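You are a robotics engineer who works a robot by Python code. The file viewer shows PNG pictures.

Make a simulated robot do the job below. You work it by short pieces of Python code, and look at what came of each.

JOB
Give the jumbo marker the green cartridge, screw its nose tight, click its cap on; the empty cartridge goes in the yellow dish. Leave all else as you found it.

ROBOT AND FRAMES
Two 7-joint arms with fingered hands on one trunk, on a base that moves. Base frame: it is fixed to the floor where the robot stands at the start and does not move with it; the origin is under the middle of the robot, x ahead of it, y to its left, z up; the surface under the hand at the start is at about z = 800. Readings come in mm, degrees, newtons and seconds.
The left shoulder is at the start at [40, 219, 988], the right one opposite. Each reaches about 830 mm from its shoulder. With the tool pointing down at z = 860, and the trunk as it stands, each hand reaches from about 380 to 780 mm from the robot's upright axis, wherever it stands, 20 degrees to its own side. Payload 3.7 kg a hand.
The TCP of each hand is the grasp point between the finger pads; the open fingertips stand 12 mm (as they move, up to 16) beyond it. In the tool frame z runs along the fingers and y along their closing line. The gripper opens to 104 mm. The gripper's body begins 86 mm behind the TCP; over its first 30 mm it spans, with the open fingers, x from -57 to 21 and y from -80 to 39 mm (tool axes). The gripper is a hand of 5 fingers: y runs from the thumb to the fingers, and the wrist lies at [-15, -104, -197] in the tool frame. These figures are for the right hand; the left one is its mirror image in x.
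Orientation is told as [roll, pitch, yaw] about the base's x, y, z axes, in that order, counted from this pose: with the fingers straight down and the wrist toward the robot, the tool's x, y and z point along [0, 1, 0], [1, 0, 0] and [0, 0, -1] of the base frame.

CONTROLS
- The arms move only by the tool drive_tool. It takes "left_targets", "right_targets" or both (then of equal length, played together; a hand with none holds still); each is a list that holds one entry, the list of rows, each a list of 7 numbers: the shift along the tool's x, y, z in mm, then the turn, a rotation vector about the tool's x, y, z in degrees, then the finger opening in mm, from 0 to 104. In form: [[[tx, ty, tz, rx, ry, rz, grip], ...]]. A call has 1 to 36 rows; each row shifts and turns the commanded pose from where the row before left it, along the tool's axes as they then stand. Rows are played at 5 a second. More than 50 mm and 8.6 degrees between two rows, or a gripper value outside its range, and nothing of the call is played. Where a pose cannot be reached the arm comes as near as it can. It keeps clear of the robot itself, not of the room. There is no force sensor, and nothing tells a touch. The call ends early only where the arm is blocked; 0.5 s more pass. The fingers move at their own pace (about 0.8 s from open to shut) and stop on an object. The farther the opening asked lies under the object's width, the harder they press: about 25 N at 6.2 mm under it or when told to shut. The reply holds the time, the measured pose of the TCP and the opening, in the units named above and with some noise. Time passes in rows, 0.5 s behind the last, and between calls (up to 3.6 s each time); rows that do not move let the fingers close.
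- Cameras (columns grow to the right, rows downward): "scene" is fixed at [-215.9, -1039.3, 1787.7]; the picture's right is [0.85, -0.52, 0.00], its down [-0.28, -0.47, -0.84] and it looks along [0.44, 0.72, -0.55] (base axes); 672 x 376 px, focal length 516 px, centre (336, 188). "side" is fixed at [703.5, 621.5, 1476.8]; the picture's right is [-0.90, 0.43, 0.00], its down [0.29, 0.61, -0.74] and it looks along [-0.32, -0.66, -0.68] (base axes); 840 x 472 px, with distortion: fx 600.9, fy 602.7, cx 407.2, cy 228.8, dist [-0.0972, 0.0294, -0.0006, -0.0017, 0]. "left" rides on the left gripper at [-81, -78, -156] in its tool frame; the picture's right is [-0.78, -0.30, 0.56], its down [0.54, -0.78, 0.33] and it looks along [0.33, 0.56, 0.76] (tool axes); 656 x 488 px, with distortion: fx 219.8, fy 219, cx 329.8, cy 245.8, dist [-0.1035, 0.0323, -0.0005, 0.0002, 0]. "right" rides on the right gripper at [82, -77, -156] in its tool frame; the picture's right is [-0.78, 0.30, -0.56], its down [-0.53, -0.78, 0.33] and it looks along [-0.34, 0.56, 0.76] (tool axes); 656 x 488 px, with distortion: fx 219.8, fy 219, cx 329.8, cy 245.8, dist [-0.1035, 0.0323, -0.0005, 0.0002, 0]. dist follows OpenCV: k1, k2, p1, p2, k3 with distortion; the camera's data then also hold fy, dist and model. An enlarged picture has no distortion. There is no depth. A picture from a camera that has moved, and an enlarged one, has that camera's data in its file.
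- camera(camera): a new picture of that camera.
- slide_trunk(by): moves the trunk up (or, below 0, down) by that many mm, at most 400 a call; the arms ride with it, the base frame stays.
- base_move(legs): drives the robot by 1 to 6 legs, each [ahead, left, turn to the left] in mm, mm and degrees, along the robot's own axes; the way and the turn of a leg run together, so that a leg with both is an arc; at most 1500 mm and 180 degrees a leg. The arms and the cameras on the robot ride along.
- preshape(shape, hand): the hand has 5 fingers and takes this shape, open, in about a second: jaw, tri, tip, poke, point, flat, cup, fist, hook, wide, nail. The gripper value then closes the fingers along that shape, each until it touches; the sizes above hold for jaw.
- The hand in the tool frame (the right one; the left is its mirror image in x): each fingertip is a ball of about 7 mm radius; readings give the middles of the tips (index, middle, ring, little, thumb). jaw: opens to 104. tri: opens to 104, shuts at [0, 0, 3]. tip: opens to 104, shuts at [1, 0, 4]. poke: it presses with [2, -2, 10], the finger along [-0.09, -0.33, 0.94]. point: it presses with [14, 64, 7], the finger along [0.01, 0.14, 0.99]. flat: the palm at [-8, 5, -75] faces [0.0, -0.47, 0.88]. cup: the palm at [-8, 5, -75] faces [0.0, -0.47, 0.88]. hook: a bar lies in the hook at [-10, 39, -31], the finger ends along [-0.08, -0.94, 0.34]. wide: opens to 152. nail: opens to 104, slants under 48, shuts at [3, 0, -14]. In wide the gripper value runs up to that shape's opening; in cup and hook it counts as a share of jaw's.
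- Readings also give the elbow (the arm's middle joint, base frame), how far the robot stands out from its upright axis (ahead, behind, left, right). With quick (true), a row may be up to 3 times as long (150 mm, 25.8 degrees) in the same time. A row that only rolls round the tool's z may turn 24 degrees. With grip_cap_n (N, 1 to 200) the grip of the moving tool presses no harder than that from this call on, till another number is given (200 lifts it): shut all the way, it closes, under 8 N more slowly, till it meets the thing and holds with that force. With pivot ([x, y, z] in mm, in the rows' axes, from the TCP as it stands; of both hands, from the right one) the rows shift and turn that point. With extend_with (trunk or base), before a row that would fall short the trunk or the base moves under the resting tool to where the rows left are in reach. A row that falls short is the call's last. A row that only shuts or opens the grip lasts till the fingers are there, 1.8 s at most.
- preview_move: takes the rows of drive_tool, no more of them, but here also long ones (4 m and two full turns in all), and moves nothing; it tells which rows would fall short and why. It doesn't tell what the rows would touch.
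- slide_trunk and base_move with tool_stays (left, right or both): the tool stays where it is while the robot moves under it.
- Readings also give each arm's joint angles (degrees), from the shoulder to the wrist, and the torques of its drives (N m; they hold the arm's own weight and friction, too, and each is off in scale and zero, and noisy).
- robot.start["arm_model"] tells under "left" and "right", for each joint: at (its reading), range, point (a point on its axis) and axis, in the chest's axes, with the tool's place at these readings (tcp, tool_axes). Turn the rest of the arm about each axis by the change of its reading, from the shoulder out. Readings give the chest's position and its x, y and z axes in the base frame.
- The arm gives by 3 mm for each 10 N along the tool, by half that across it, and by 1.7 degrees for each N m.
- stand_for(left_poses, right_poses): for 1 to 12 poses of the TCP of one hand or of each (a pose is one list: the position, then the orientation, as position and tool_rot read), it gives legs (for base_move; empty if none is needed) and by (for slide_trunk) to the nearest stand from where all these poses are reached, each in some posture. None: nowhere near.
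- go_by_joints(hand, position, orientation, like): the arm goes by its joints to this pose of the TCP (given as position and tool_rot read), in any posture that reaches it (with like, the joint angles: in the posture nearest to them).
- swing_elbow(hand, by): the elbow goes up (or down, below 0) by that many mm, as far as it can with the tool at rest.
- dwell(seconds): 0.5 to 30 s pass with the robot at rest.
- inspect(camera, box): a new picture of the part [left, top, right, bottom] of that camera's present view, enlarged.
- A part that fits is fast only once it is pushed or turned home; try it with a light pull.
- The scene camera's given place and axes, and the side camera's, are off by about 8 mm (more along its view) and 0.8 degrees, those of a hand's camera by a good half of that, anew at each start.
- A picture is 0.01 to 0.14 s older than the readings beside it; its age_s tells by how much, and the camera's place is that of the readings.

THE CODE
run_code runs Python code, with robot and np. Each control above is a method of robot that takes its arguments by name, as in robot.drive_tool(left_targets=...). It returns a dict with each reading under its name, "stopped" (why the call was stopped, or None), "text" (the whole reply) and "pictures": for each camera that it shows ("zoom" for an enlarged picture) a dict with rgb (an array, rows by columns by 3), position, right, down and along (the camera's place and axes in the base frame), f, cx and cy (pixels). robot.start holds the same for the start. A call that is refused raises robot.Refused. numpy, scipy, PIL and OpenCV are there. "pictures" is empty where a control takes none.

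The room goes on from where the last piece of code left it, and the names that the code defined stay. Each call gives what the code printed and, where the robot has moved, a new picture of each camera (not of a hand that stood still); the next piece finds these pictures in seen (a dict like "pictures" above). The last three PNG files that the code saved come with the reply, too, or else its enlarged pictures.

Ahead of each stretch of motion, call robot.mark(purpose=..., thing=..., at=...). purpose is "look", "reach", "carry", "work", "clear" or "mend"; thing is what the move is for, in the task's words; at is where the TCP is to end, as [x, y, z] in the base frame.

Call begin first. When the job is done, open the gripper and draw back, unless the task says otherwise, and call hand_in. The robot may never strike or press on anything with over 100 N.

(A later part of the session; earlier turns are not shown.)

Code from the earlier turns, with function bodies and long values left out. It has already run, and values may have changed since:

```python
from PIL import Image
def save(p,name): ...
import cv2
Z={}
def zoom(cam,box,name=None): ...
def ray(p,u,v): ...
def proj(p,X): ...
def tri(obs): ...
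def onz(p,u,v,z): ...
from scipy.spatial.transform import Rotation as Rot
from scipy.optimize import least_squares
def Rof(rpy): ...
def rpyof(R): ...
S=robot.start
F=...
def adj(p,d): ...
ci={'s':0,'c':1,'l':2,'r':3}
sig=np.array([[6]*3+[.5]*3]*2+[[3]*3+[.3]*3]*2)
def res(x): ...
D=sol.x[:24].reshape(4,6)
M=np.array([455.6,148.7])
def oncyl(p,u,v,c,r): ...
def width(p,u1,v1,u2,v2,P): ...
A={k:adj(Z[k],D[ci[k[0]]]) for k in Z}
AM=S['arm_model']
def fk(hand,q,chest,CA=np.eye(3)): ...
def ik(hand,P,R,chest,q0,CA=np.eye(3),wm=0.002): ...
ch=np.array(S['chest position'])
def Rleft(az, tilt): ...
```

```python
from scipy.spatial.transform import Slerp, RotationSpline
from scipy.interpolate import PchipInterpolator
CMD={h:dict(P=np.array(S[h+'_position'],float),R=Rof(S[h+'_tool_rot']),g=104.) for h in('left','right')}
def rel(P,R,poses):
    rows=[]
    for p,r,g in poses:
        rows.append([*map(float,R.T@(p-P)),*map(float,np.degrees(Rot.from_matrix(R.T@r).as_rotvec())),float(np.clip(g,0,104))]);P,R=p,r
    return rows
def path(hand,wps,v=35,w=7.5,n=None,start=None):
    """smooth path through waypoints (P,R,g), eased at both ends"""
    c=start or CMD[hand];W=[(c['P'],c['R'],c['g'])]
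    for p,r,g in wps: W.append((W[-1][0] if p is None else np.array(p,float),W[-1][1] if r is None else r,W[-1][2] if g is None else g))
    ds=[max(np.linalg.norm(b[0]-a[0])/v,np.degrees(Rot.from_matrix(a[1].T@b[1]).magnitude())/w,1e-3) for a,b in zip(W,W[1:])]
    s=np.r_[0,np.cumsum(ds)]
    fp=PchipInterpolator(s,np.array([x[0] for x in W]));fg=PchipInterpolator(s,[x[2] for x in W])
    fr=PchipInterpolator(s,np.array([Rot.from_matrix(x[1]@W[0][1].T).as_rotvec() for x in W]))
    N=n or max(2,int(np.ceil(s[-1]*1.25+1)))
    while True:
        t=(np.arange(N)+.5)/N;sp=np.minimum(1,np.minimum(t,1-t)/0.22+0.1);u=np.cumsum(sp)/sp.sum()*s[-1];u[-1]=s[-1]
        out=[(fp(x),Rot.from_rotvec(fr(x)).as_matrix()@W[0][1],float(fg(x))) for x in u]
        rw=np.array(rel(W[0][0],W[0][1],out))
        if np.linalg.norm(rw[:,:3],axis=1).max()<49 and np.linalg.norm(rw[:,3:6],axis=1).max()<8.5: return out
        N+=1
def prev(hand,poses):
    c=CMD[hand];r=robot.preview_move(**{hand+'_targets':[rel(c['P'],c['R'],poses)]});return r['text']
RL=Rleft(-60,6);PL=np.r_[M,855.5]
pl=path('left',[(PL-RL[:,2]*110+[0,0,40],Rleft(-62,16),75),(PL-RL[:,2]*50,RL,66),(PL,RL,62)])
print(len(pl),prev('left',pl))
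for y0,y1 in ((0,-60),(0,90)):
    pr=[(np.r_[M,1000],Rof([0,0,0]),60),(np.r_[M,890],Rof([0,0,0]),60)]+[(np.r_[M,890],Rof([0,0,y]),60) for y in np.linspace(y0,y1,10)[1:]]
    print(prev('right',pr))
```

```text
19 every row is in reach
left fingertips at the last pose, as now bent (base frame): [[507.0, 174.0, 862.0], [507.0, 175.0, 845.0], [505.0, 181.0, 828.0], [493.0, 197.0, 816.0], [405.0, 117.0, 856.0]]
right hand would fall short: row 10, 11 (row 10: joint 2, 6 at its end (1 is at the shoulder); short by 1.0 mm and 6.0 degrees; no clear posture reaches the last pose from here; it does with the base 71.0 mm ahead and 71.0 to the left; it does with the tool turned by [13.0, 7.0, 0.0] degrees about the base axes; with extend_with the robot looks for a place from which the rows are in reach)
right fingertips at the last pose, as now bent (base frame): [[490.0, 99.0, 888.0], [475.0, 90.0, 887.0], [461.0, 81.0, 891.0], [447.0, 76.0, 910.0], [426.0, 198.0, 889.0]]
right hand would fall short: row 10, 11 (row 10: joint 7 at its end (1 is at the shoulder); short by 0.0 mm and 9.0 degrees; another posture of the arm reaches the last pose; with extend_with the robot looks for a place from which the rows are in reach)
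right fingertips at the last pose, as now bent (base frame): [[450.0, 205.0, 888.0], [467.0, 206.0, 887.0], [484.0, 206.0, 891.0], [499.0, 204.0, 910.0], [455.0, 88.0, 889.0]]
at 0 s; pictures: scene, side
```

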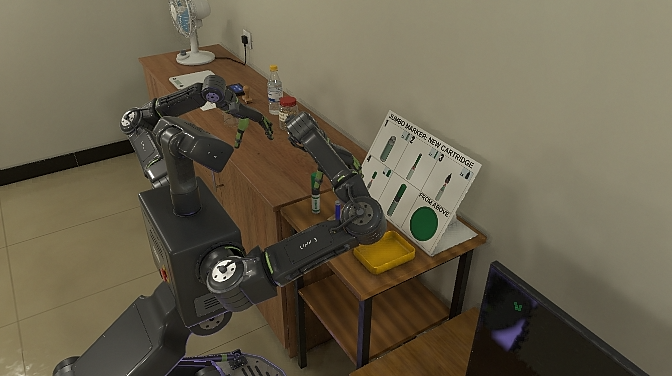

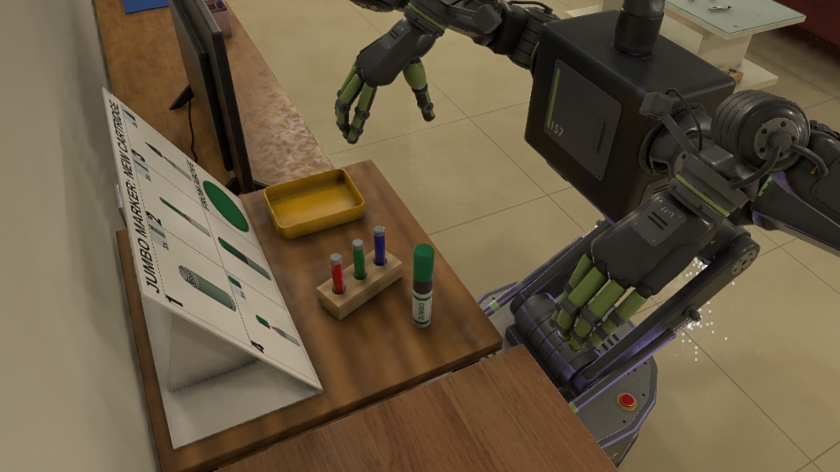

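```python
robot.mark(purpose='reach',thing='cap of the jumbo marker',at=[455.6,148.7,930])
r=robot.preshape(shape='tri',hand='right');print(r['text'])
zoom('side',[310,10,470,160],'s2b');
```

```text
time: 0.9
left_position: [345.8, 353.0, 996.5]
left_tool_rot: [0.0, 0.1, 0.0]
left_width: 103.9
left_shape: jaw
left_fingertips: [[-5.6, 58.3, 3.6], [11.3, 58.8, 4.0], [28.1, 60.2, 0.5], [42.9, 56.3, -19.3], [0.2, -59.3, 2.0]]
left_joint angles: [17.6, 101.3, 22.4, 123.7, 100.4, -86.3, 37.4]
left_joint torques: [3.91, 12.28, 4.3, -3.3, -0.55, 0.54, 0.02]
left_elbow: [37.4, 528.8, 1062.6]
right_position: [425.2, -18.2, 1019.9]
right_tool_rot: [0.0, 0.1, 0.0]
right_width: 101.9
right_shape: tri
right_fingertips: [[8.6, 57.7, 2.8], [-9.0, 58.6, 3.7], [-25.1, -7.0, -52.3], [-37.4, -9.1, -56.2], [0.5, -59.0, 1.8]]
right_joint angles: [112.0, 19.6, -69.4, 104.2, -100.4, 108.2, -99.5]
right_joint torques: [10.77, 0.54, 5.44, -2.55, -0.55, -0.29, 0.12]
right_elbow: [320.2, -308.3, 1108.9]
trunk travel left (down, up): [-225.0, 246.0]
robot x, y, heading: [1.8, 3.1, 0.2]
stands out: [501.0, 428.0, 603.0, 372.0]
chest position: [1.4, 1.7, 987.6]
chest axes: [[1.0, 0.0, -0.0004], [0.0, 1.0, -0.0016], [0.0004, 0.0016, 1.0]]
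at 1 s; pictures: scene, side, s2b.png
```

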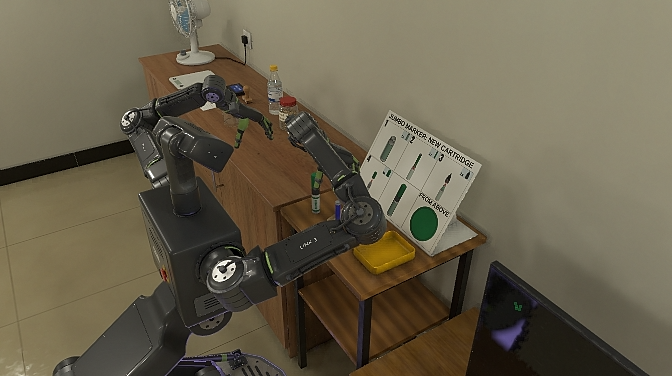

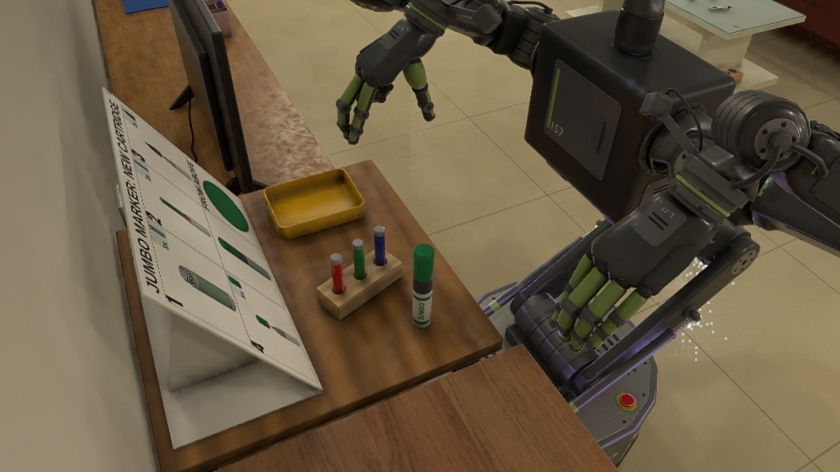

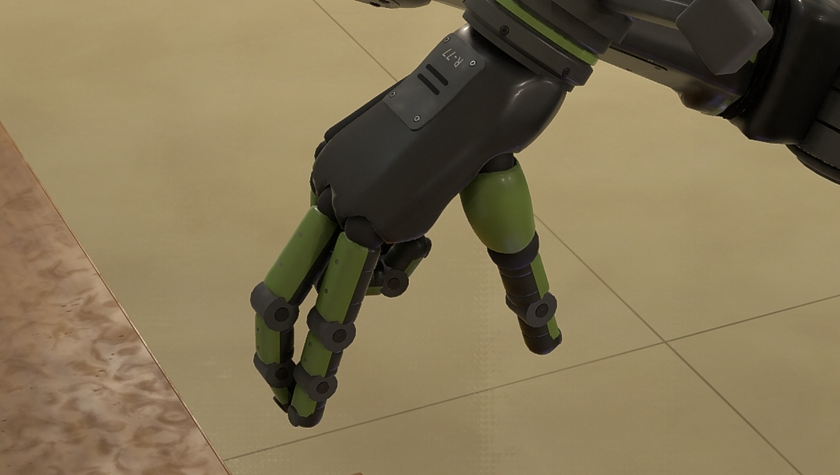

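```python
LAST={}
def show(r,hands=('left','right')):
    print('t',r['time'],'stopped',r['stopped'])
    for h in hands:
        print(h,r[h+'_position'],r[h+'_tool_rot'],'w',r[h+'_width'],'| cmd',CMD[h]['P'].round(1),rpyof(CMD[h]['R']).round(1),CMD[h]['g'])
        print('   tips',r[h+'_fingertips']);print('   q',r[h+'_joint angles'],'tq',r[h+'_joint torques'])
    print('chest',r['chest position'])
def go(left=None,right=None,quiet=False,**kw):
    global LAST
    n=max(len(x) for x in(left,right) if x);a={};ends={}
    for h,ps in(('left',left),('right',right)):
        if ps:
            ps=list(ps)+[ps[-1]]*(n-len(ps));a[h+'_targets']=[rel(CMD[h]['P'],CMD[h]['R'],ps)];ends[h]=ps[-1]
    r=robot.drive_tool(**a,**kw)
    for h,(p,R,g) in ends.items(): CMD[h]=dict(P=np.array(p,float),R=R,g=g)
    LAST=r
    if r['stopped']: print(r['text'])
    elif not quiet: show(r,tuple(ends))
    return r
RL=Rleft(-60,6);PL=np.r_[M,855.5]
pl=path('left',[(PL-RL[:,2]*120+[0,0,42],Rleft(-62,18),80),(PL-RL[:,2]*45+[0,0,2],RL,62)])
pr=path('right',[(np.r_[M,985],Rof([0,0,15]),52)],n=len(pl))
print(prev('left',pl),prev('right',pr))
robot.mark(purpose='reach',thing='barrel and cap of the jumbo marker',at=[float(x) for x in PL])
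r=go(pl,pr);print(r['text'][-400:])
```

```text
every row is in reach
left fingertips at the last pose, as now bent (base frame): [[485.0, 213.0, 869.0], [485.0, 214.0, 852.0], [483.0, 219.0, 835.0], [470.0, 236.0, 822.0], [382.0, 156.0, 863.0]] every row is in reach
right fingertips at the last pose, as now bent (base frame): [[509.0, 170.0, 983.0], [515.0, 153.0, 982.0], [455.0, 121.0, 1038.0], [456.0, 109.0, 1042.0], [398.0, 132.0, 984.0]]
t 5.5 stopped None
left [433.2, 187.5, 862.9] [-83.8, 0.1, 30.1] w 62.4 | cmd [433.2 187.5 862.2] [-84.   0.  30.] 62.0
   tips [[-6.4, 37.6, 4.1], [10.9, 37.9, 3.4], [26.7, 39.2, 0.4], [43.9, 40.9, -11.7], [-0.8, -39.1, 2.4]]
   q [-7.1, 12.5, 16.7, 139.5, 50.1, -53.9, 65.0] tq [4.13, 4.42, 0.94, 8.31, 0.3, 0.84, 0.0]
right [454.8, 146.6, 986.8] [-0.1, -0.2, 14.7] w 52.4 | cmd [455.6 148.7 985. ] [ 0.  0. 15.] 51.99999999999999
   tips [[9.1, 33.2, 3.2], [-7.8, 32.7, 4.0], [-25.0, -6.8, -55.6], [-36.3, -8.2, -62.2], [-0.1, -33.6, 3.5]]
   q [117.1, -3.2, -84.2, 79.6, -99.0, 85.8, -109.8] tq [10.76, 5.06, 5.49, -2.67, -0.61, -0.4, 0.15]
chest [-0.3, 1.1, 987.6]

right_elbow: [322.0, -179.8, 1133.5]
left joints allow a turn about the tool's z of: [30.0, -100.0]
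right joints allow a turn about the tool's z of: [40.0, -50.0]
trunk travel left (down, up): [-225.0, 246.0]
robot x, y, heading: [1.8, 3.1, 0.2]
stands out: [524.0, 428.0, 363.0, 275.0]
chest position: [-0.3, 1.1, 987.6]
chest axes: [[1.0, 0.0, -0.0005], [0.0, 1.0, -0.0014], [0.0005, 0.0014, 1.0]]
at 6 s; pictures: scene, right, left, side
```

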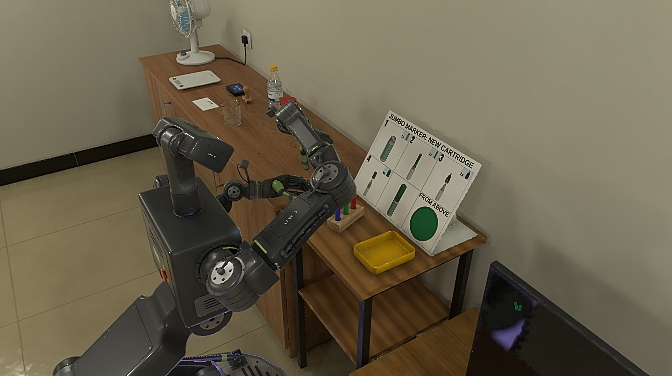

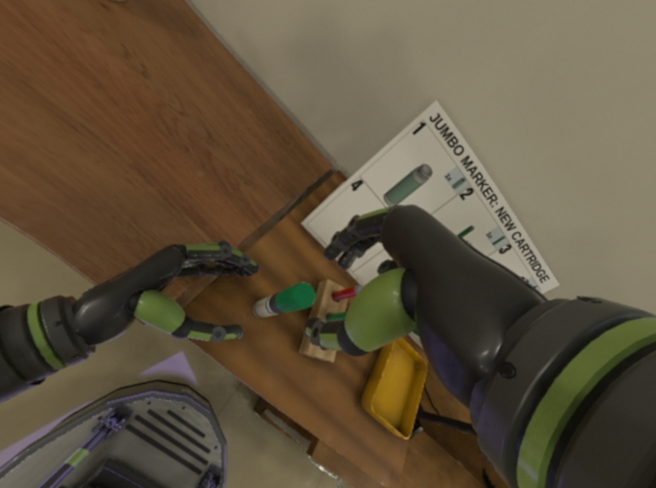

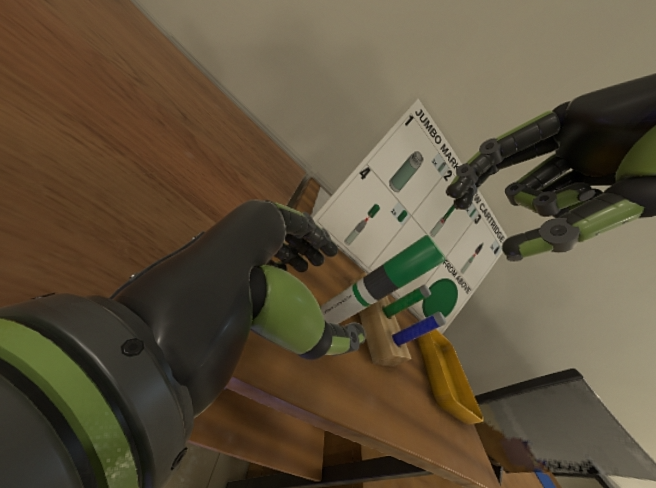

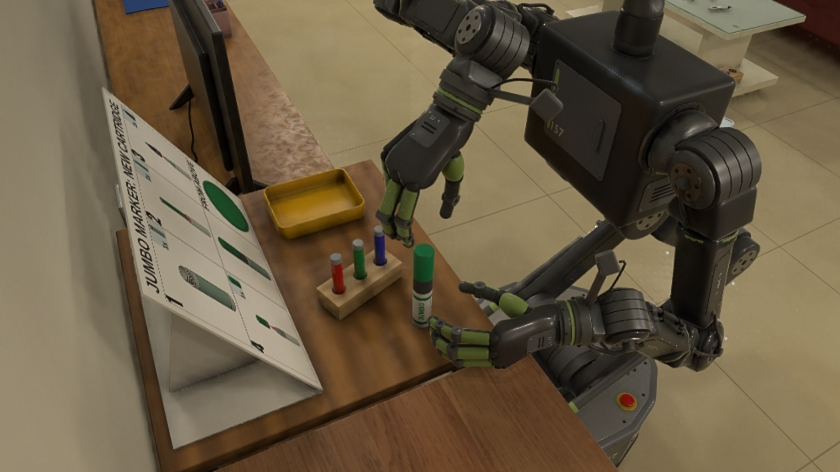

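```python
ST={}
def zs(cam,box,name):
    p=zoom(cam,box,name);ST[name]=LAST;return p
for k in Z: ST[k]=S
zs('left',[290,160,550,370],'l3');zs('right',[190,215,370,365],'r7');zs('side',[365,165,545,375],'s6');
```

```text
at 6 s; pictures: l3.png, r7.png, s6.png
```

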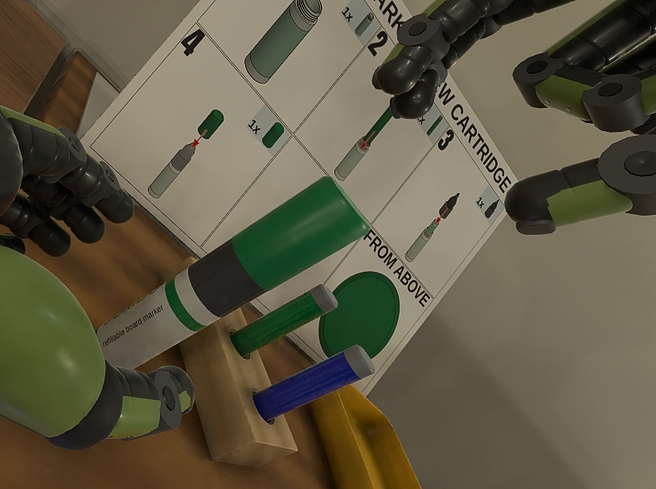

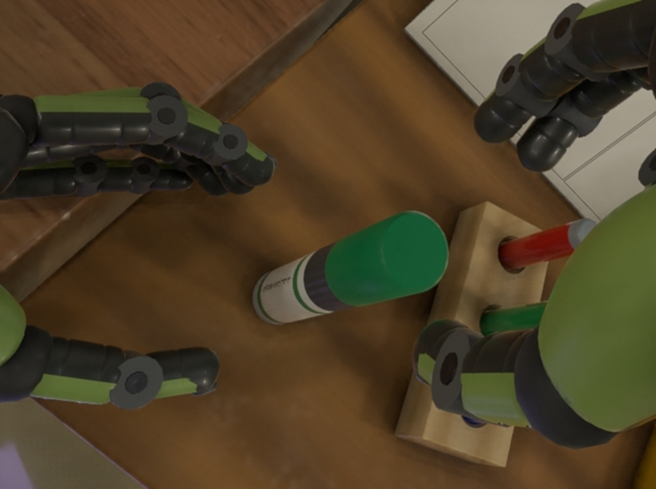

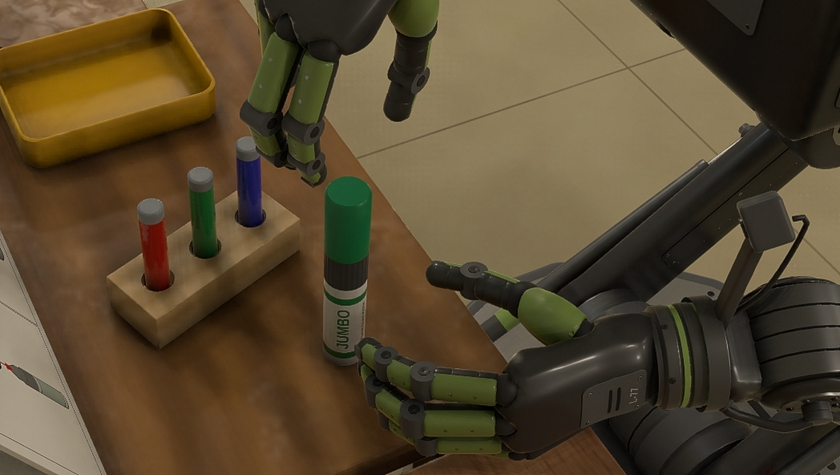

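```python
def adj(p,d):
    q=dict(p);B=np.stack([p['right'],p['down'],p['along']],1)
    B2=B@Rot.from_rotvec(np.radians(d[3:])).as_matrix()
    q['position']=p['position']+B@d[:3];q['right'],q['down'],q['along']=B2.T
    return q
def tipw(st,h,i): return np.array(st[h+'_position'])+Rof(st[h+'_tool_rot'])@np.array(st[h+'_fingertips'][i])
KN=[('s2',541,338,'right',4),('s2',305,409,'right',0),('r7',496,120,'right',0),('r7',541,150,'right',1),('r7',196,369,'left',4),('r7',254,170,'left',0),
('l3',529,200,'right',4),('l3',117,205,'left',0),('l3',88,227,'left',1),('s6',397,108,'right',4),('s6',440,273,'left',4)]
F['captop']+=[('l3',350,203),('r7',415,249),('s6',348,191)]
F['green']+=[('l3',330,297)];F['blue']+=[('l3',364,361)]
F['boardBL']+=[('r7',405,30)];F['rackFL']+=[('r7',487,201)]
F['bot']=[('s1',403,411),('r1',172,293),('l1',208,443),('c1',284,296)]
F.pop('rackNR',None)
def BA(verbose=True):
    global D,A,PT
    names=list(F);X0=np.array([tri(F[n])[0] for n in names]);lab=[]
    def res(x):
        D=x[:24].reshape(4,6);X=x[24:].reshape(-1,3);o=[(D/sig).ravel()];lab.clear()
        C={k:adj(Z[k],D[ci[k[0]]]) for k in {i[0] for n in names for i in F[n]}|{k[0] for k in KN}}
        def e(im,u,v,P,s):
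            mm=np.linalg.norm(P-C[im]['position'])/C[im]['f']
            return (proj(C[im],P)[0]-[u,v])*mm/s
        for n,P in zip(names,X):
            for im,u,v in F[n]: o.append(e(im,u,v,P,.7));lab.append((n,im))
        for im,u,v,h,i in KN: o.append(e(im,u,v,tipw(ST[im],h,i),.8));lab.append((h+str(i),im))
        return np.concatenate(o)
    sol=least_squares(res,np.r_[np.zeros(24),X0.ravel()],loss='soft_l1')
    D=sol.x[:24].reshape(4,6);PT=dict(zip(names,sol.x[24:].reshape(-1,3)))
    A={k:adj(Z[k],D[ci[k[0]]]) for k in Z}
    if verbose:
        print(D.round(2))
        for l,e in zip(lab,sol.fun[24:].reshape(-1,2)):
            if np.linalg.norm(e)>1.5: print('  res',l,e.round(1))
        for n,P in PT.items(): print(n,P.round(1))
BA()
```

```text
[[-3.72  2.74 -3.35 -0.35  0.01 -0.29]
 [ 3.91 -2.29 -3.81 -0.28  0.49 -0.44]
 [-0.29  2.96  7.41  0.82 -0.57  0.13]
 [-1.4   0.82  0.78  0.58 -0.3  -0.1 ]]
  res ('ghole', 'r1') [-0.9  2.1]
  res ('rackNL', 'r1') [ 3.3 -9.2]
  res ('cab', 'l2') [ 0.4 -3.2]
  res ('bot', 'l1') [-0.4 -2.7]
  res ('right0', 's2') [-0.9  1.4]
  res ('right1', 'r7') [-1.9  0.8]
  res ('left0', 'r7') [ 1.4 -0.8]
  res ('right4', 'l3') [2.9 4.6]
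  res ('left0', 'l3') [-0.3  1.7]
  res ('left1', 'l3') [-1.5  0.5]
captop [456.  149.1 942.7]
green [510.4  56.9 896.8]
blue [473.1  43.7 896. ]
red [548.5  69.7 896.3]
ghole [511.   56.8 831. ]
rackNL [443.9  61.3 832.1]
rackNLb [444.9  59.8 802.2]
rackFL [561.6 100.2 831.6]
rackFR [577.5  54.  832.3]
tabFL [367.6 227.2 799.1]
cab [347.9 245.  799.6]
boardBL [623.2 200.3 807.9]
bot [457.  150.6 800.4]
at 6 s; pictures: none, as the robot has not moved
```

```python
CT={}
for h in('left','right'):
    p=S['pictures'][h];R=Rof(S[h+'_tool_rot']);B=np.stack([p['right'],p['down'],p['along']],1)
    CT[h]=(R.T@(p['position']-np.array(S[h+'_position'])),R.T@B);print(CT[h])
def toolfrom(p,h):
    B=np.stack([p['right'],p['down'],p['along']],1);R=Rot.from_matrix(B@CT[h][1].T).as_matrix()
    return p['position']-R@CT[h][0],R
for h,k in(('left','l3'),('right','r7')):
    P,R=toolfrom(Z[k],h);print(h,P.round(1),rpyof(R).round(2))
    for i in range(2):
        rr=robot.camera(camera=h);P,R=toolfrom(rr['pictures'][h],h);print(h,P.round(1),rpyof(R).round(2))
print(rr.keys(),rr['text'])
```

```text
(array([ -79.5,  -76.9, -155.7]), array([[-0.7762,  0.5343,  0.3348],
       [-0.2958, -0.7774,  0.555 ],
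       [ 0.5568,  0.3317,  0.7614]]))
(array([  79.50357177,  -75.8336363 , -155.52935954]), array([[-0.77483999, -0.53422198, -0.33779449],
       [ 0.2937724 , -0.7776535 ,  0.55584112],
       [-0.55966678,  0.33152588,  0.75954263]]))
left [433.7 187.7 863.9] [-83.94   0.12  30.05]
left [433.7 187.7 863.9] [-83.94   0.12  30.05]
left [433.7 187.7 863.9] [-83.94   0.12  30.05]
right [454.1 147.7 987. ] [ 0.11 -0.1  14.74]
right [454.1 147.7 987. ] [ 0.11 -0.1  14.74]
right [454.1 147.7 987. ] [ 0.11 -0.1  14.74]
dict_keys(['stopped', 'text', 'taken', 'pictures']) taken
at 6 s; pictures: none, as the robot has not moved
```

```python
def ov(name,cyls=(),tips=True,pts=(),out=None,sc=1.5):
    p=adj(Z[name],D[ci[name[0]]]);im=cv2.resize(Z[name]['rgb'],None,fx=sc,fy=sc,interpolation=cv2.INTER_CUBIC)
    im=(255*(im/255.)**0.75).astype(np.uint8)
    def dot(P,c):
        for u in proj(p,P):
            if np.all(np.abs(u)<5000): cv2.circle(im,tuple(int(round(x)) for x in (u+.5)*sc-.5),1,c,-1)
    t=np.linspace(0,2*np.pi,28,endpoint=False)
    if tips:
        for h in('left','right'):
            for i in range(5):
                c=tipw(ST[name],h,i);d=c-p['position']
                if d@p['along']<20: continue
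                d/=np.linalg.norm(d);a=np.cross(d,[0.1,0.2,1]);a/=np.linalg.norm(a);b=np.cross(d,a)
                dot(c+7*(np.outer(np.cos(t),a)+np.outer(np.sin(t),b)),(255,255,0))
    for c,rad in cyls: dot(np.array(c)+rad*np.stack([np.cos(t),np.sin(t),0*t],1),(255,0,255))
    for q in pts: dot(q,(0,255,255))
    Image.fromarray(im).save((out or name+'_ov')+'.png')
M=np.array([456.2,149.3])
cy=[(np.r_[M,z],13) for z in(800.5,872.5,896.5,942.5)]+[(PT['green'],7.8),(PT['blue'],7.8)]
for k in('l3','r7','s6'): ov(k,cy)
```

```text
at 6 s; pictures: l3_ov.png, r7_ov.png, s6_ov.png
```

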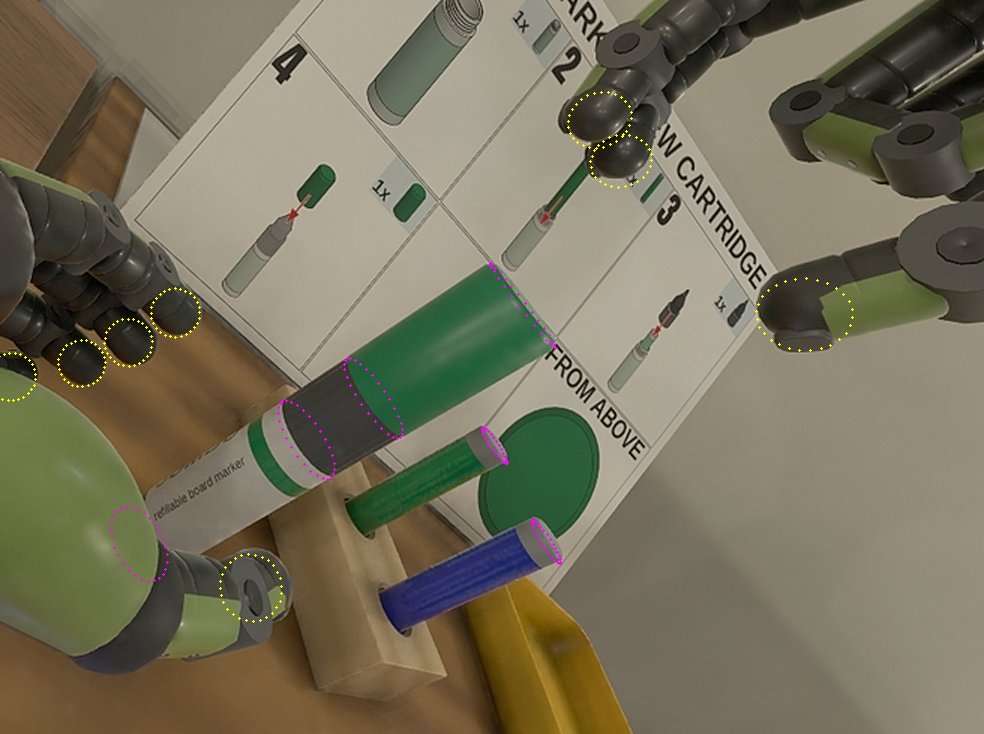

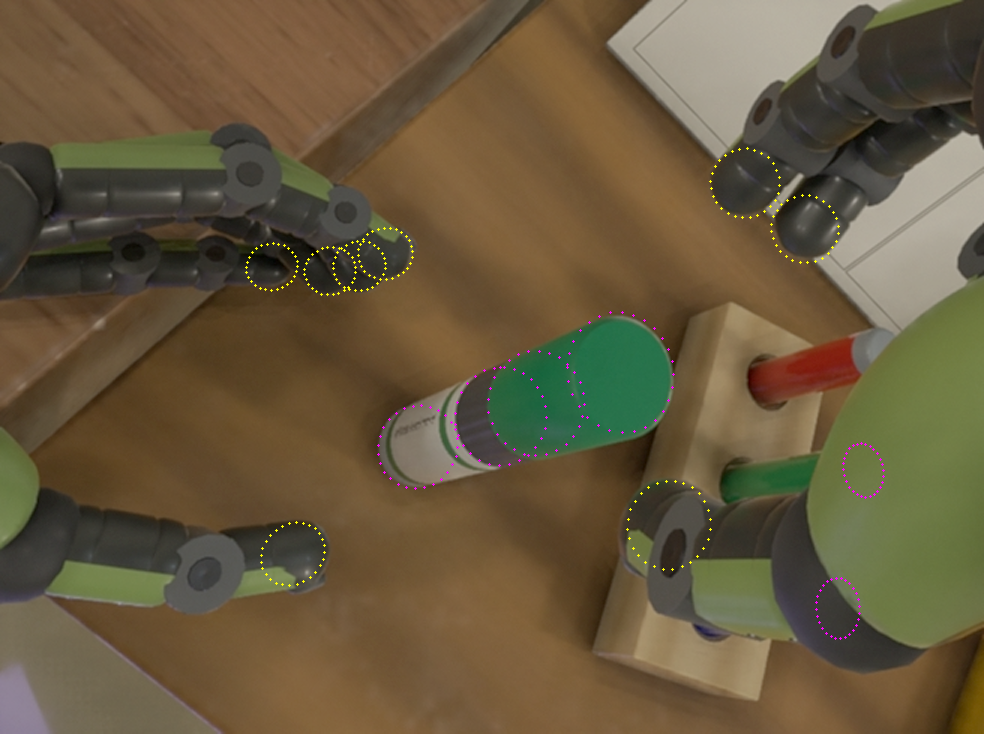

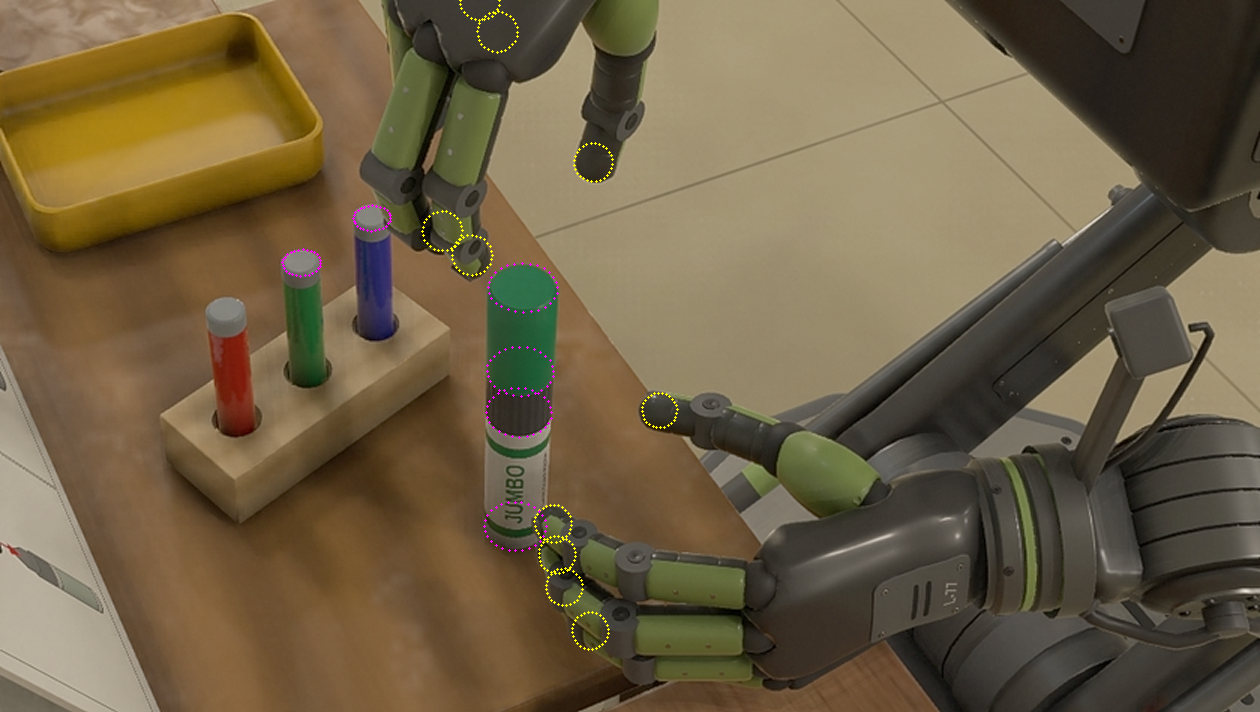

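```python
def hold(hand,gs): 
    c=CMD[hand];return [(c['P'],c['R'],g) for g in gs]
def then(ps,gs): return list(ps)+[(ps[-1][0],ps[-1][1],g) for g in gs]
PL=np.r_[M,855.3]-1.5*RL[:,2]
robot.mark(purpose='reach',thing='barrel of the jumbo marker',at=[float(x) for x in PL])
r=go(left=then(path('left',[(PL,RL,44)],n=6),[36,30,25,18,10]))
zs('left',[270,170,530,380],'l4');zs('right',[190,215,370,365],'r8');zs('side',[385,225,515,365],'s7');
```

```text
t 8.9 stopped None
left [455.9, 150.8, 858.4] [-83.8, 0.0, 30.1] w 23.8 | cmd [455.5 150.6 855.5] [-84.   0.  30.] 10
   tips [[-5.6, 19.1, 3.2], [10.7, 18.3, 2.8], [27.7, 17.4, -0.2], [41.7, 16.8, -12.4], [-1.7, -14.4, 1.4]]
   q [-3.9, 12.2, 6.2, 136.9, 38.6, -50.1, 70.7] tq [3.46, 3.47, 0.15, 7.13, 0.33, 0.63, -0.07]
chest [1.2, 1.2, 987.2]
at 9 s; pictures: scene, left, side, l4.png, r8.png, s7.png
```

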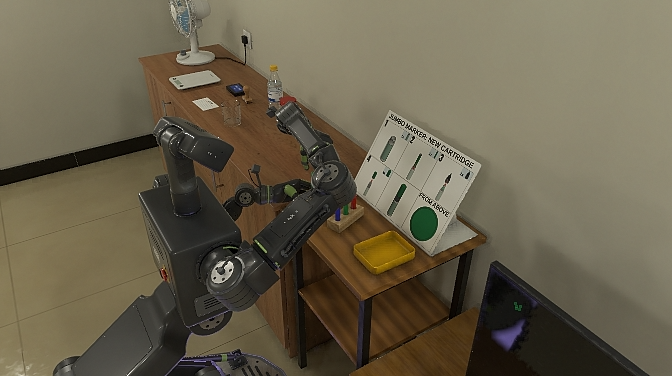

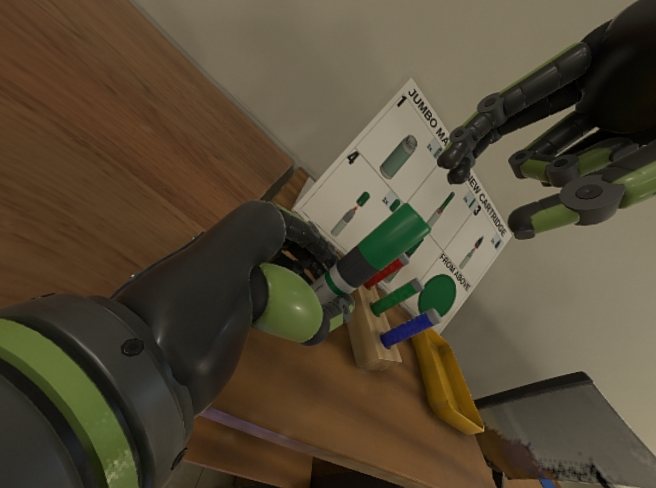

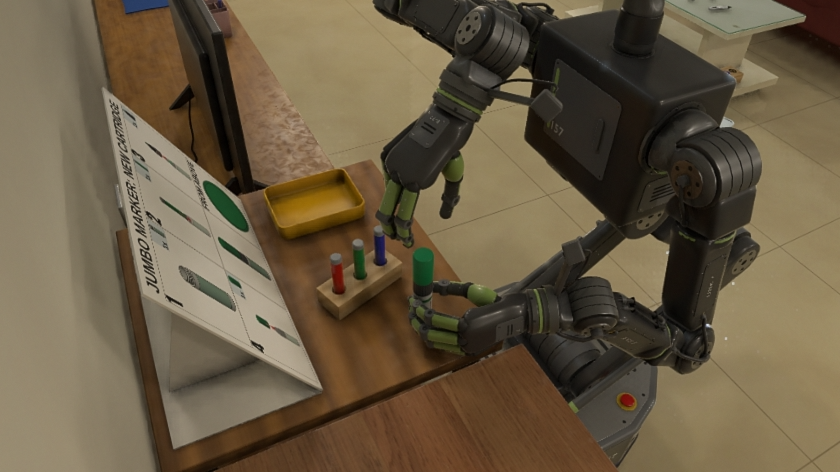

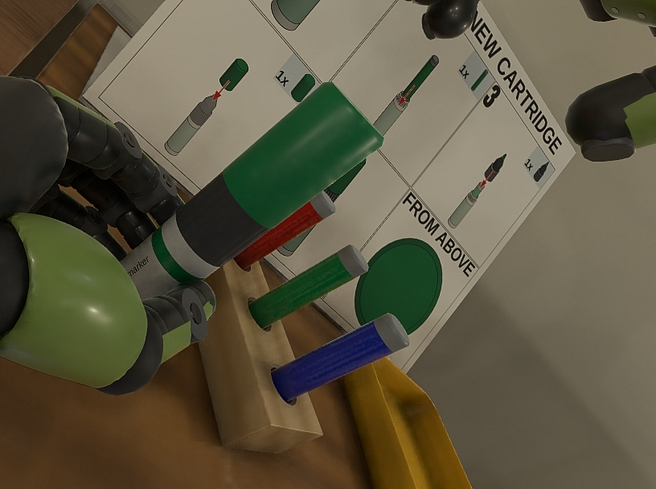

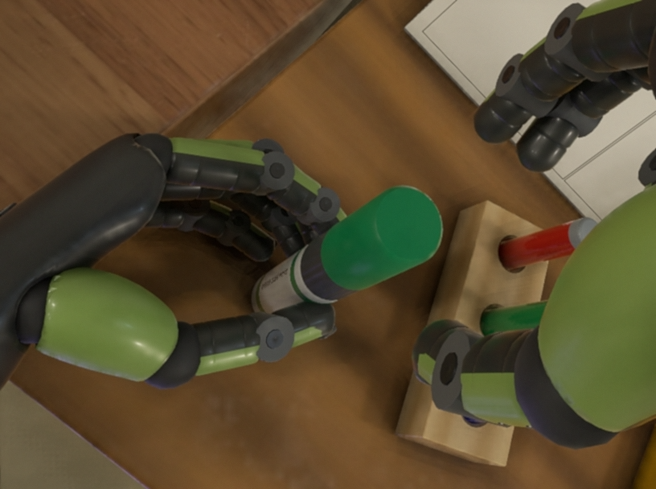

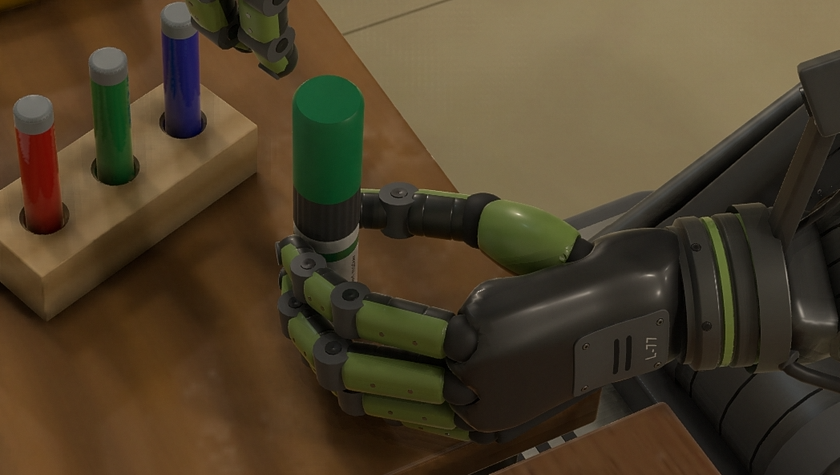

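```python
def cam(n): return adj(Z[n],D[ci[n[0]]])
print(tri([(cam('l4'),357,112),(cam('r8'),409,224),(cam('s7'),328,99)]))
P,R=toolfrom(Z['l4'],'left');print(P.round(1),rpyof(R).round(2))
def axis_from_edges(obs):
    """obs: list of (name, (u,v),(u,v)) silhouette lines; fits a cylinder axis x=x0+a(z-880), radius"""
    def res(x):
        o_=[];d=np.array([x[2],x[3],1.]);d/=np.linalg.norm(d);c=np.array([x[0],x[1],880.])
        for n,pts,rad in obs:
            for u,v in pts:
                o,rd=ray(cam(n),u,v);nn=np.cross(rd,d);nn/=np.linalg.norm(nn)
                o_.append(abs((o-c)@nn)-rad)
        return o_
    return res
def ovc(name,c0,d,secs,out=None,sc=1.5,tips=True):
    d=np.array(d,float);d/=np.linalg.norm(d);a=np.cross(d,[0,1,0.]);a/=np.linalg.norm(a);b=np.cross(d,a)
    t=np.linspace(0,2*np.pi,32,endpoint=False)
    pts=[np.array(c0)+d*s+rad*(np.outer(np.cos(t),a)+np.outer(np.sin(t),b)) for s,rad in secs]
    ov(name,(),tips,pts,out,sc)
top=tri([(cam('l4'),357,112),(cam('r8'),409,224),(cam('s7'),328,99)])[0]
bot=np.r_[M,800.5]
for k in('l4','r8','s7'): ovc(k,top,bot-top,[(0,13.2),(46,13.2),(70,13),(142,13)])
```

```text
(array([460.4, 155.5, 942.8]), [0.4, 0.3, 0.4])
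[456.4 150.2 858.4] [-8.400e+01 -8.000e-02  3.008e+01]
at 9 s; pictures: l4_ov.png, r8_ov.png, s7_ov.png
```

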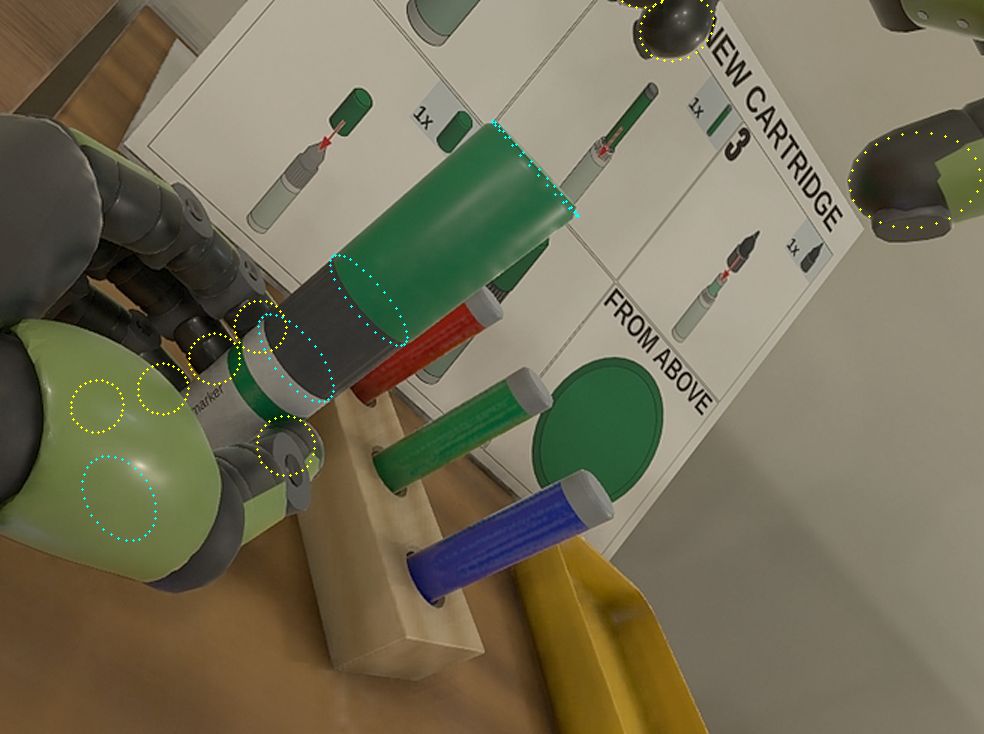

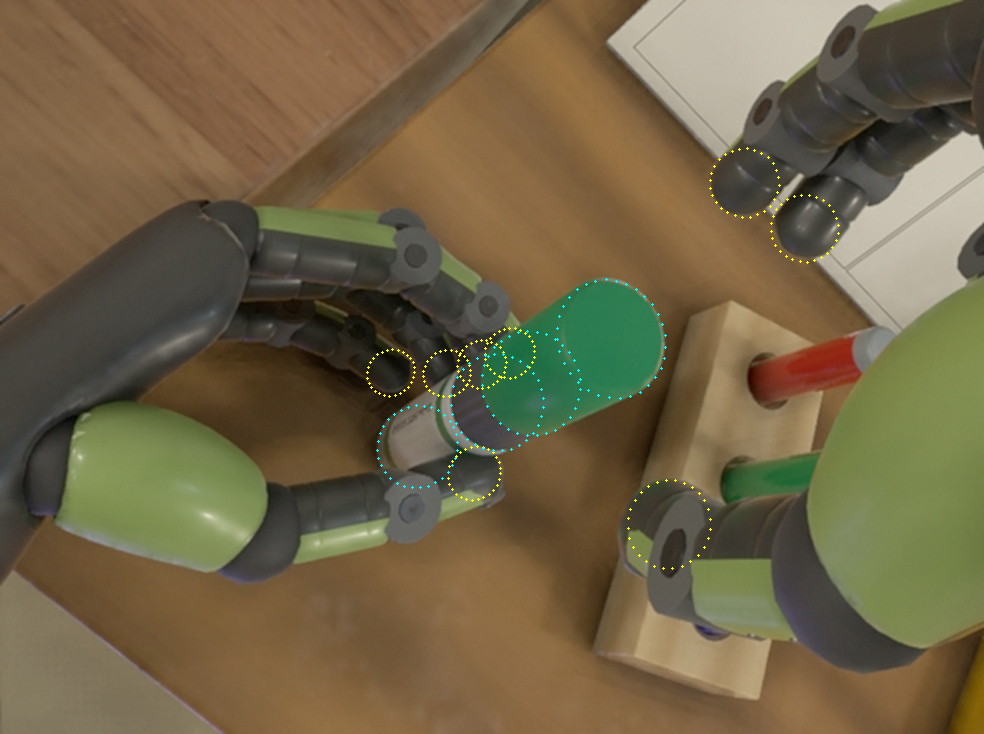

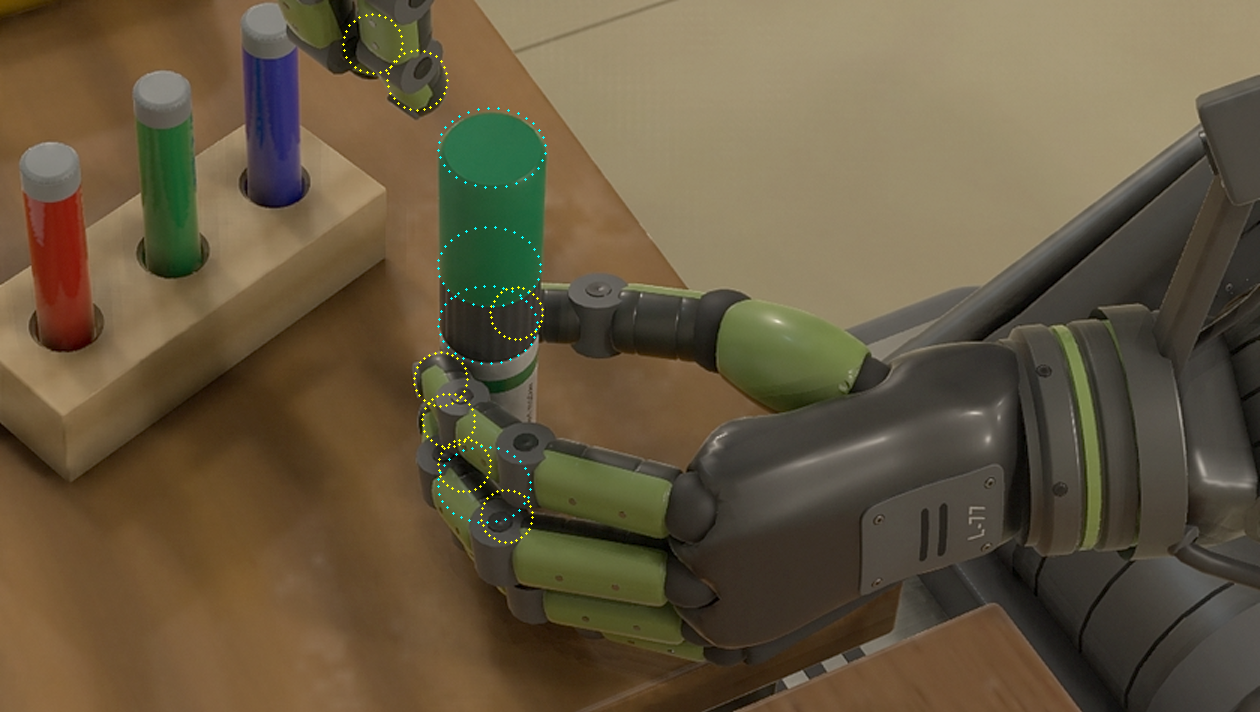

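```python
from scipy.ndimage import map_coordinates, gaussian_filter
def fitcyl(x0,views,zref=880.,win=(7,3),draw=True):
    """x0=[x,y,ax,ay]; views: {name:[(z0,z1,rad,sides)]}; returns axis through (x,y,zref), slopes"""
    x=np.array(x0,float)
    G={n:gaussian_filter(np.sqrt(Z[n]['rgb'].astype(float)),(1,1,0)) for n in views}
    for w in win:
        obs=[]
        d=np.array([x[2],x[3],1.]);dn=d/np.linalg.norm(d)
        for n,segs in views.items():
            p=cam(n)
            for z0,z1,rad,sides in segs:
                for z in np.arange(z0,z1+.1,2.):
                    c=np.array([x[0],x[1],zref])+d*(z-zref);v=c-p['position'];v-=dn*(v@dn);L=np.linalg.norm(v);v/=L;s=np.cross(v,dn)
                    for sg in sides:
                        q=c+rad*(sg*s*np.sqrt(1-(rad/L)**2)-v*rad/L);u=proj(p,[q,q+dn]);t=u[1]-u[0];t/=np.linalg.norm(t);nn=np.array([-t[1],t[0]])
                        ss=np.arange(-w,w+.01,.25);pp=u[0]+np.outer(ss,nn)
                        if pp.min()<2 or pp[:,0].max()>G[n].shape[1]-3 or pp[:,1].max()>G[n].shape[0]-3: continue
                        pr=np.stack([np.mean([map_coordinates(G[n][...,k],(pp+o*t)[:,::-1].T,order=1) for o in(-1.5,0,1.5)],0) for k in range(3)],1)
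                        g=np.linalg.norm(np.gradient(pr,axis=0),axis=1);i=g.argmax()
                        if 0<i<len(ss)-1 and g[i]>0.02: obs.append((n,pp[i],rad,sg,*ray(p,*pp[i])))
        def res(x):
            d=np.array([x[2],x[3],1.]);c=np.array([x[0],x[1],zref]);o_=[]
            for n,u,rad,sg,o,rd in obs:
                nn=np.cross(rd,d);nn/=np.linalg.norm(nn);o_.append(abs((o-c)@nn)-rad)
            return np.array(o_)
        s=least_squares(res,x,loss='cauchy',f_scale=.3);x=s.x
    rs={}
    for o,e in zip(obs,s.fun): rs.setdefault((o[0],o[2],o[3]),[]).append(e)
    print('axis',x[:2].round(2),'tilt deg',np.degrees(x[2:]).round(2),{k:(round(float(np.median(v)),2),len(v)) for k,v in rs.items()})
    if draw:
        ims=[]
        for n in views:
            im=(255*(Z[n]['rgb']/255.)**.75).astype(np.uint8).copy()
            for o in obs:
                if o[0]==n: cv2.circle(im,tuple(int(round(a)) for a in o[1]),1,(255,0,255),-1)
            ims.append(cv2.copyMakeBorder(im,0,489-im.shape[0],0,0,0))
        Image.fromarray(np.hstack(ims)).save('fit.png')
    return x
B2=(1,-1)
ax=fitcyl([459.1,152.4,.02,.05],{'l4':[(898,938,13.25,B2),(876,894,13,B2)],'r8':[(898,938,13.25,B2),(806,894,13,B2)],'s7':[(898,938,13.25,B2),(850,894,13,B2)]})
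zs('scene',[270,165,360,235],'c3');
```

```text
axis [458.24 153.1 ] tilt deg [1.79 2.33] {('l4', 13.25, 1): (0.13, 21), ('l4', 13.25, -1): (-0.1, 20), ('l4', 13, 1): (0.66, 10), ('l4', 13, -1): (-0.42, 10), ('r8', 13.25, 1): (0.06, 21), ('r8', 13.25, -1): (0.21, 21), ('r8', 13, 1): (-0.04, 24), ('r8', 13, -1): (0.05, 43), ('s7', 13.25, 1): (-0.1, 21), ('s7', 13.25, -1): (-0.08, 21), ('s7', 13, 1): (0.03, 16), ('s7', 13, -1): (0.27, 17)}
at 9 s; pictures: c3.png
```

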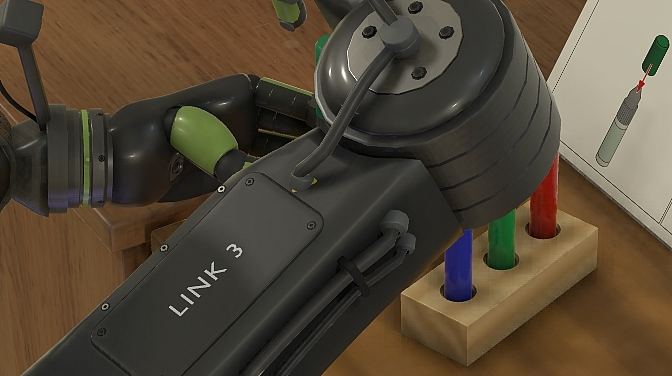

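```python
a0=fitcyl([456.2,149.3,0,0],{'l3':[(898,938,13.25,B2),(850,870,13,B2)],'r7':[(898,938,13.25,B2),(806,894,13,B2)],'s6':[(898,938,13.25,B2),(826,894,13,B2)]},draw=False)
def upright(ax,bias=(0,0)):
    d=np.array([ax[2]-bias[0],ax[3]-bias[1],1.]);d/=np.linalg.norm(d)
    Rc=Rot.from_rotvec(np.cross(d,[0,0,1.])).as_matrix();foot=np.array([ax[0]-79.5*ax[2],ax[1]-79.5*ax[3],800.5])
    c=CMD['left'];return foot+Rc@(c['P']-foot),Rc@c['R'],foot
Pn,Rn,foot=upright(ax,a0[2:]*.5);print(Pn,rpyof(Rn),foot)
M=foot[:2].copy()
robot.mark(purpose='reach',thing='cap of the jumbo marker',at=[float(M[0]),float(M[1]),925])
pr=path('right',[(np.r_[M,960],None,50),(np.r_[M,925],None,46)],n=7)
r=go(left=path('left',[(Pn,Rn,None)],n=4),right=pr)
def look3(tag,lb=(280,150,520,330),rb=(250,190,430,380),sb=(375,205,485,335)):
    zs('left',list(lb),'l'+tag);zs('right',list(rb),'r'+tag);zs('side',list(sb),'s'+tag)
look3('10')
```

```text
axis [456.18 148.86] tilt deg [-0.38 -0.38] {('l3', 13.25, 1): (-0.84, 19), ('l3', 13.25, -1): (0.81, 21), ('l3', 13, 1): (-0.2, 11), ('l3', 13, -1): (0.11, 11), ('r7', 13.25, 1): (0.32, 21), ('r7', 13.25, -1): (0.01, 21), ('r7', 13, 1): (0.11, 44), ('r7', 13, -1): (0.11, 42), ('s6', 13.25, 1): (-0.13, 21), ('s6', 13.25, -1): (-0.16, 21), ('s6', 13, 1): (-0.04, 34), ('s6', 13, -1): (0.11, 34)}
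[453.55955353 148.18015795 855.39222712] [-82.80859495  -2.96852736  29.96912829] [455.76235905 149.8701527  800.5       ]
t 10.8 stopped None
left [454.7, 147.6, 856.4] [-82.6, -2.7, 30.1] w 22.4 | cmd [453.6 148.2 855.4] [-82.8  -3.   30. ] 10.0
   tips [[-6.2, 19.2, 4.2], [10.7, 18.3, 2.8], [26.8, 17.8, 0.3], [41.7, 16.8, -12.4], [-1.7, -14.4, 1.4]]
   q [-4.5, 12.5, 5.4, 137.2, 37.7, -48.7, 68.8] tq [4.28, 2.62, 0.64, 8.24, 0.28, 0.86, -0.03]
right [456.1, 147.1, 926.6] [-0.1, -0.1, 14.7] w 46.3 | cmd [455.8 149.9 925. ] [ 0.  0. 15.] 46.0
   tips [[8.8, 29.9, 3.5], [-8.6, 29.9, 3.5], [-25.7, -6.4, -54.7], [-37.1, -7.9, -61.2], [0.3, -30.5, 3.6]]
   q [112.9, -2.2, -89.9, 86.2, -103.2, 81.0, -103.4] tq [11.33, 3.83, 6.15, -2.29, -0.49, -0.24, 0.15]
chest [1.2, 1.2, 987.6]
at 11 s; pictures: scene, right, side, l10.png, r10.png, s10.png
```

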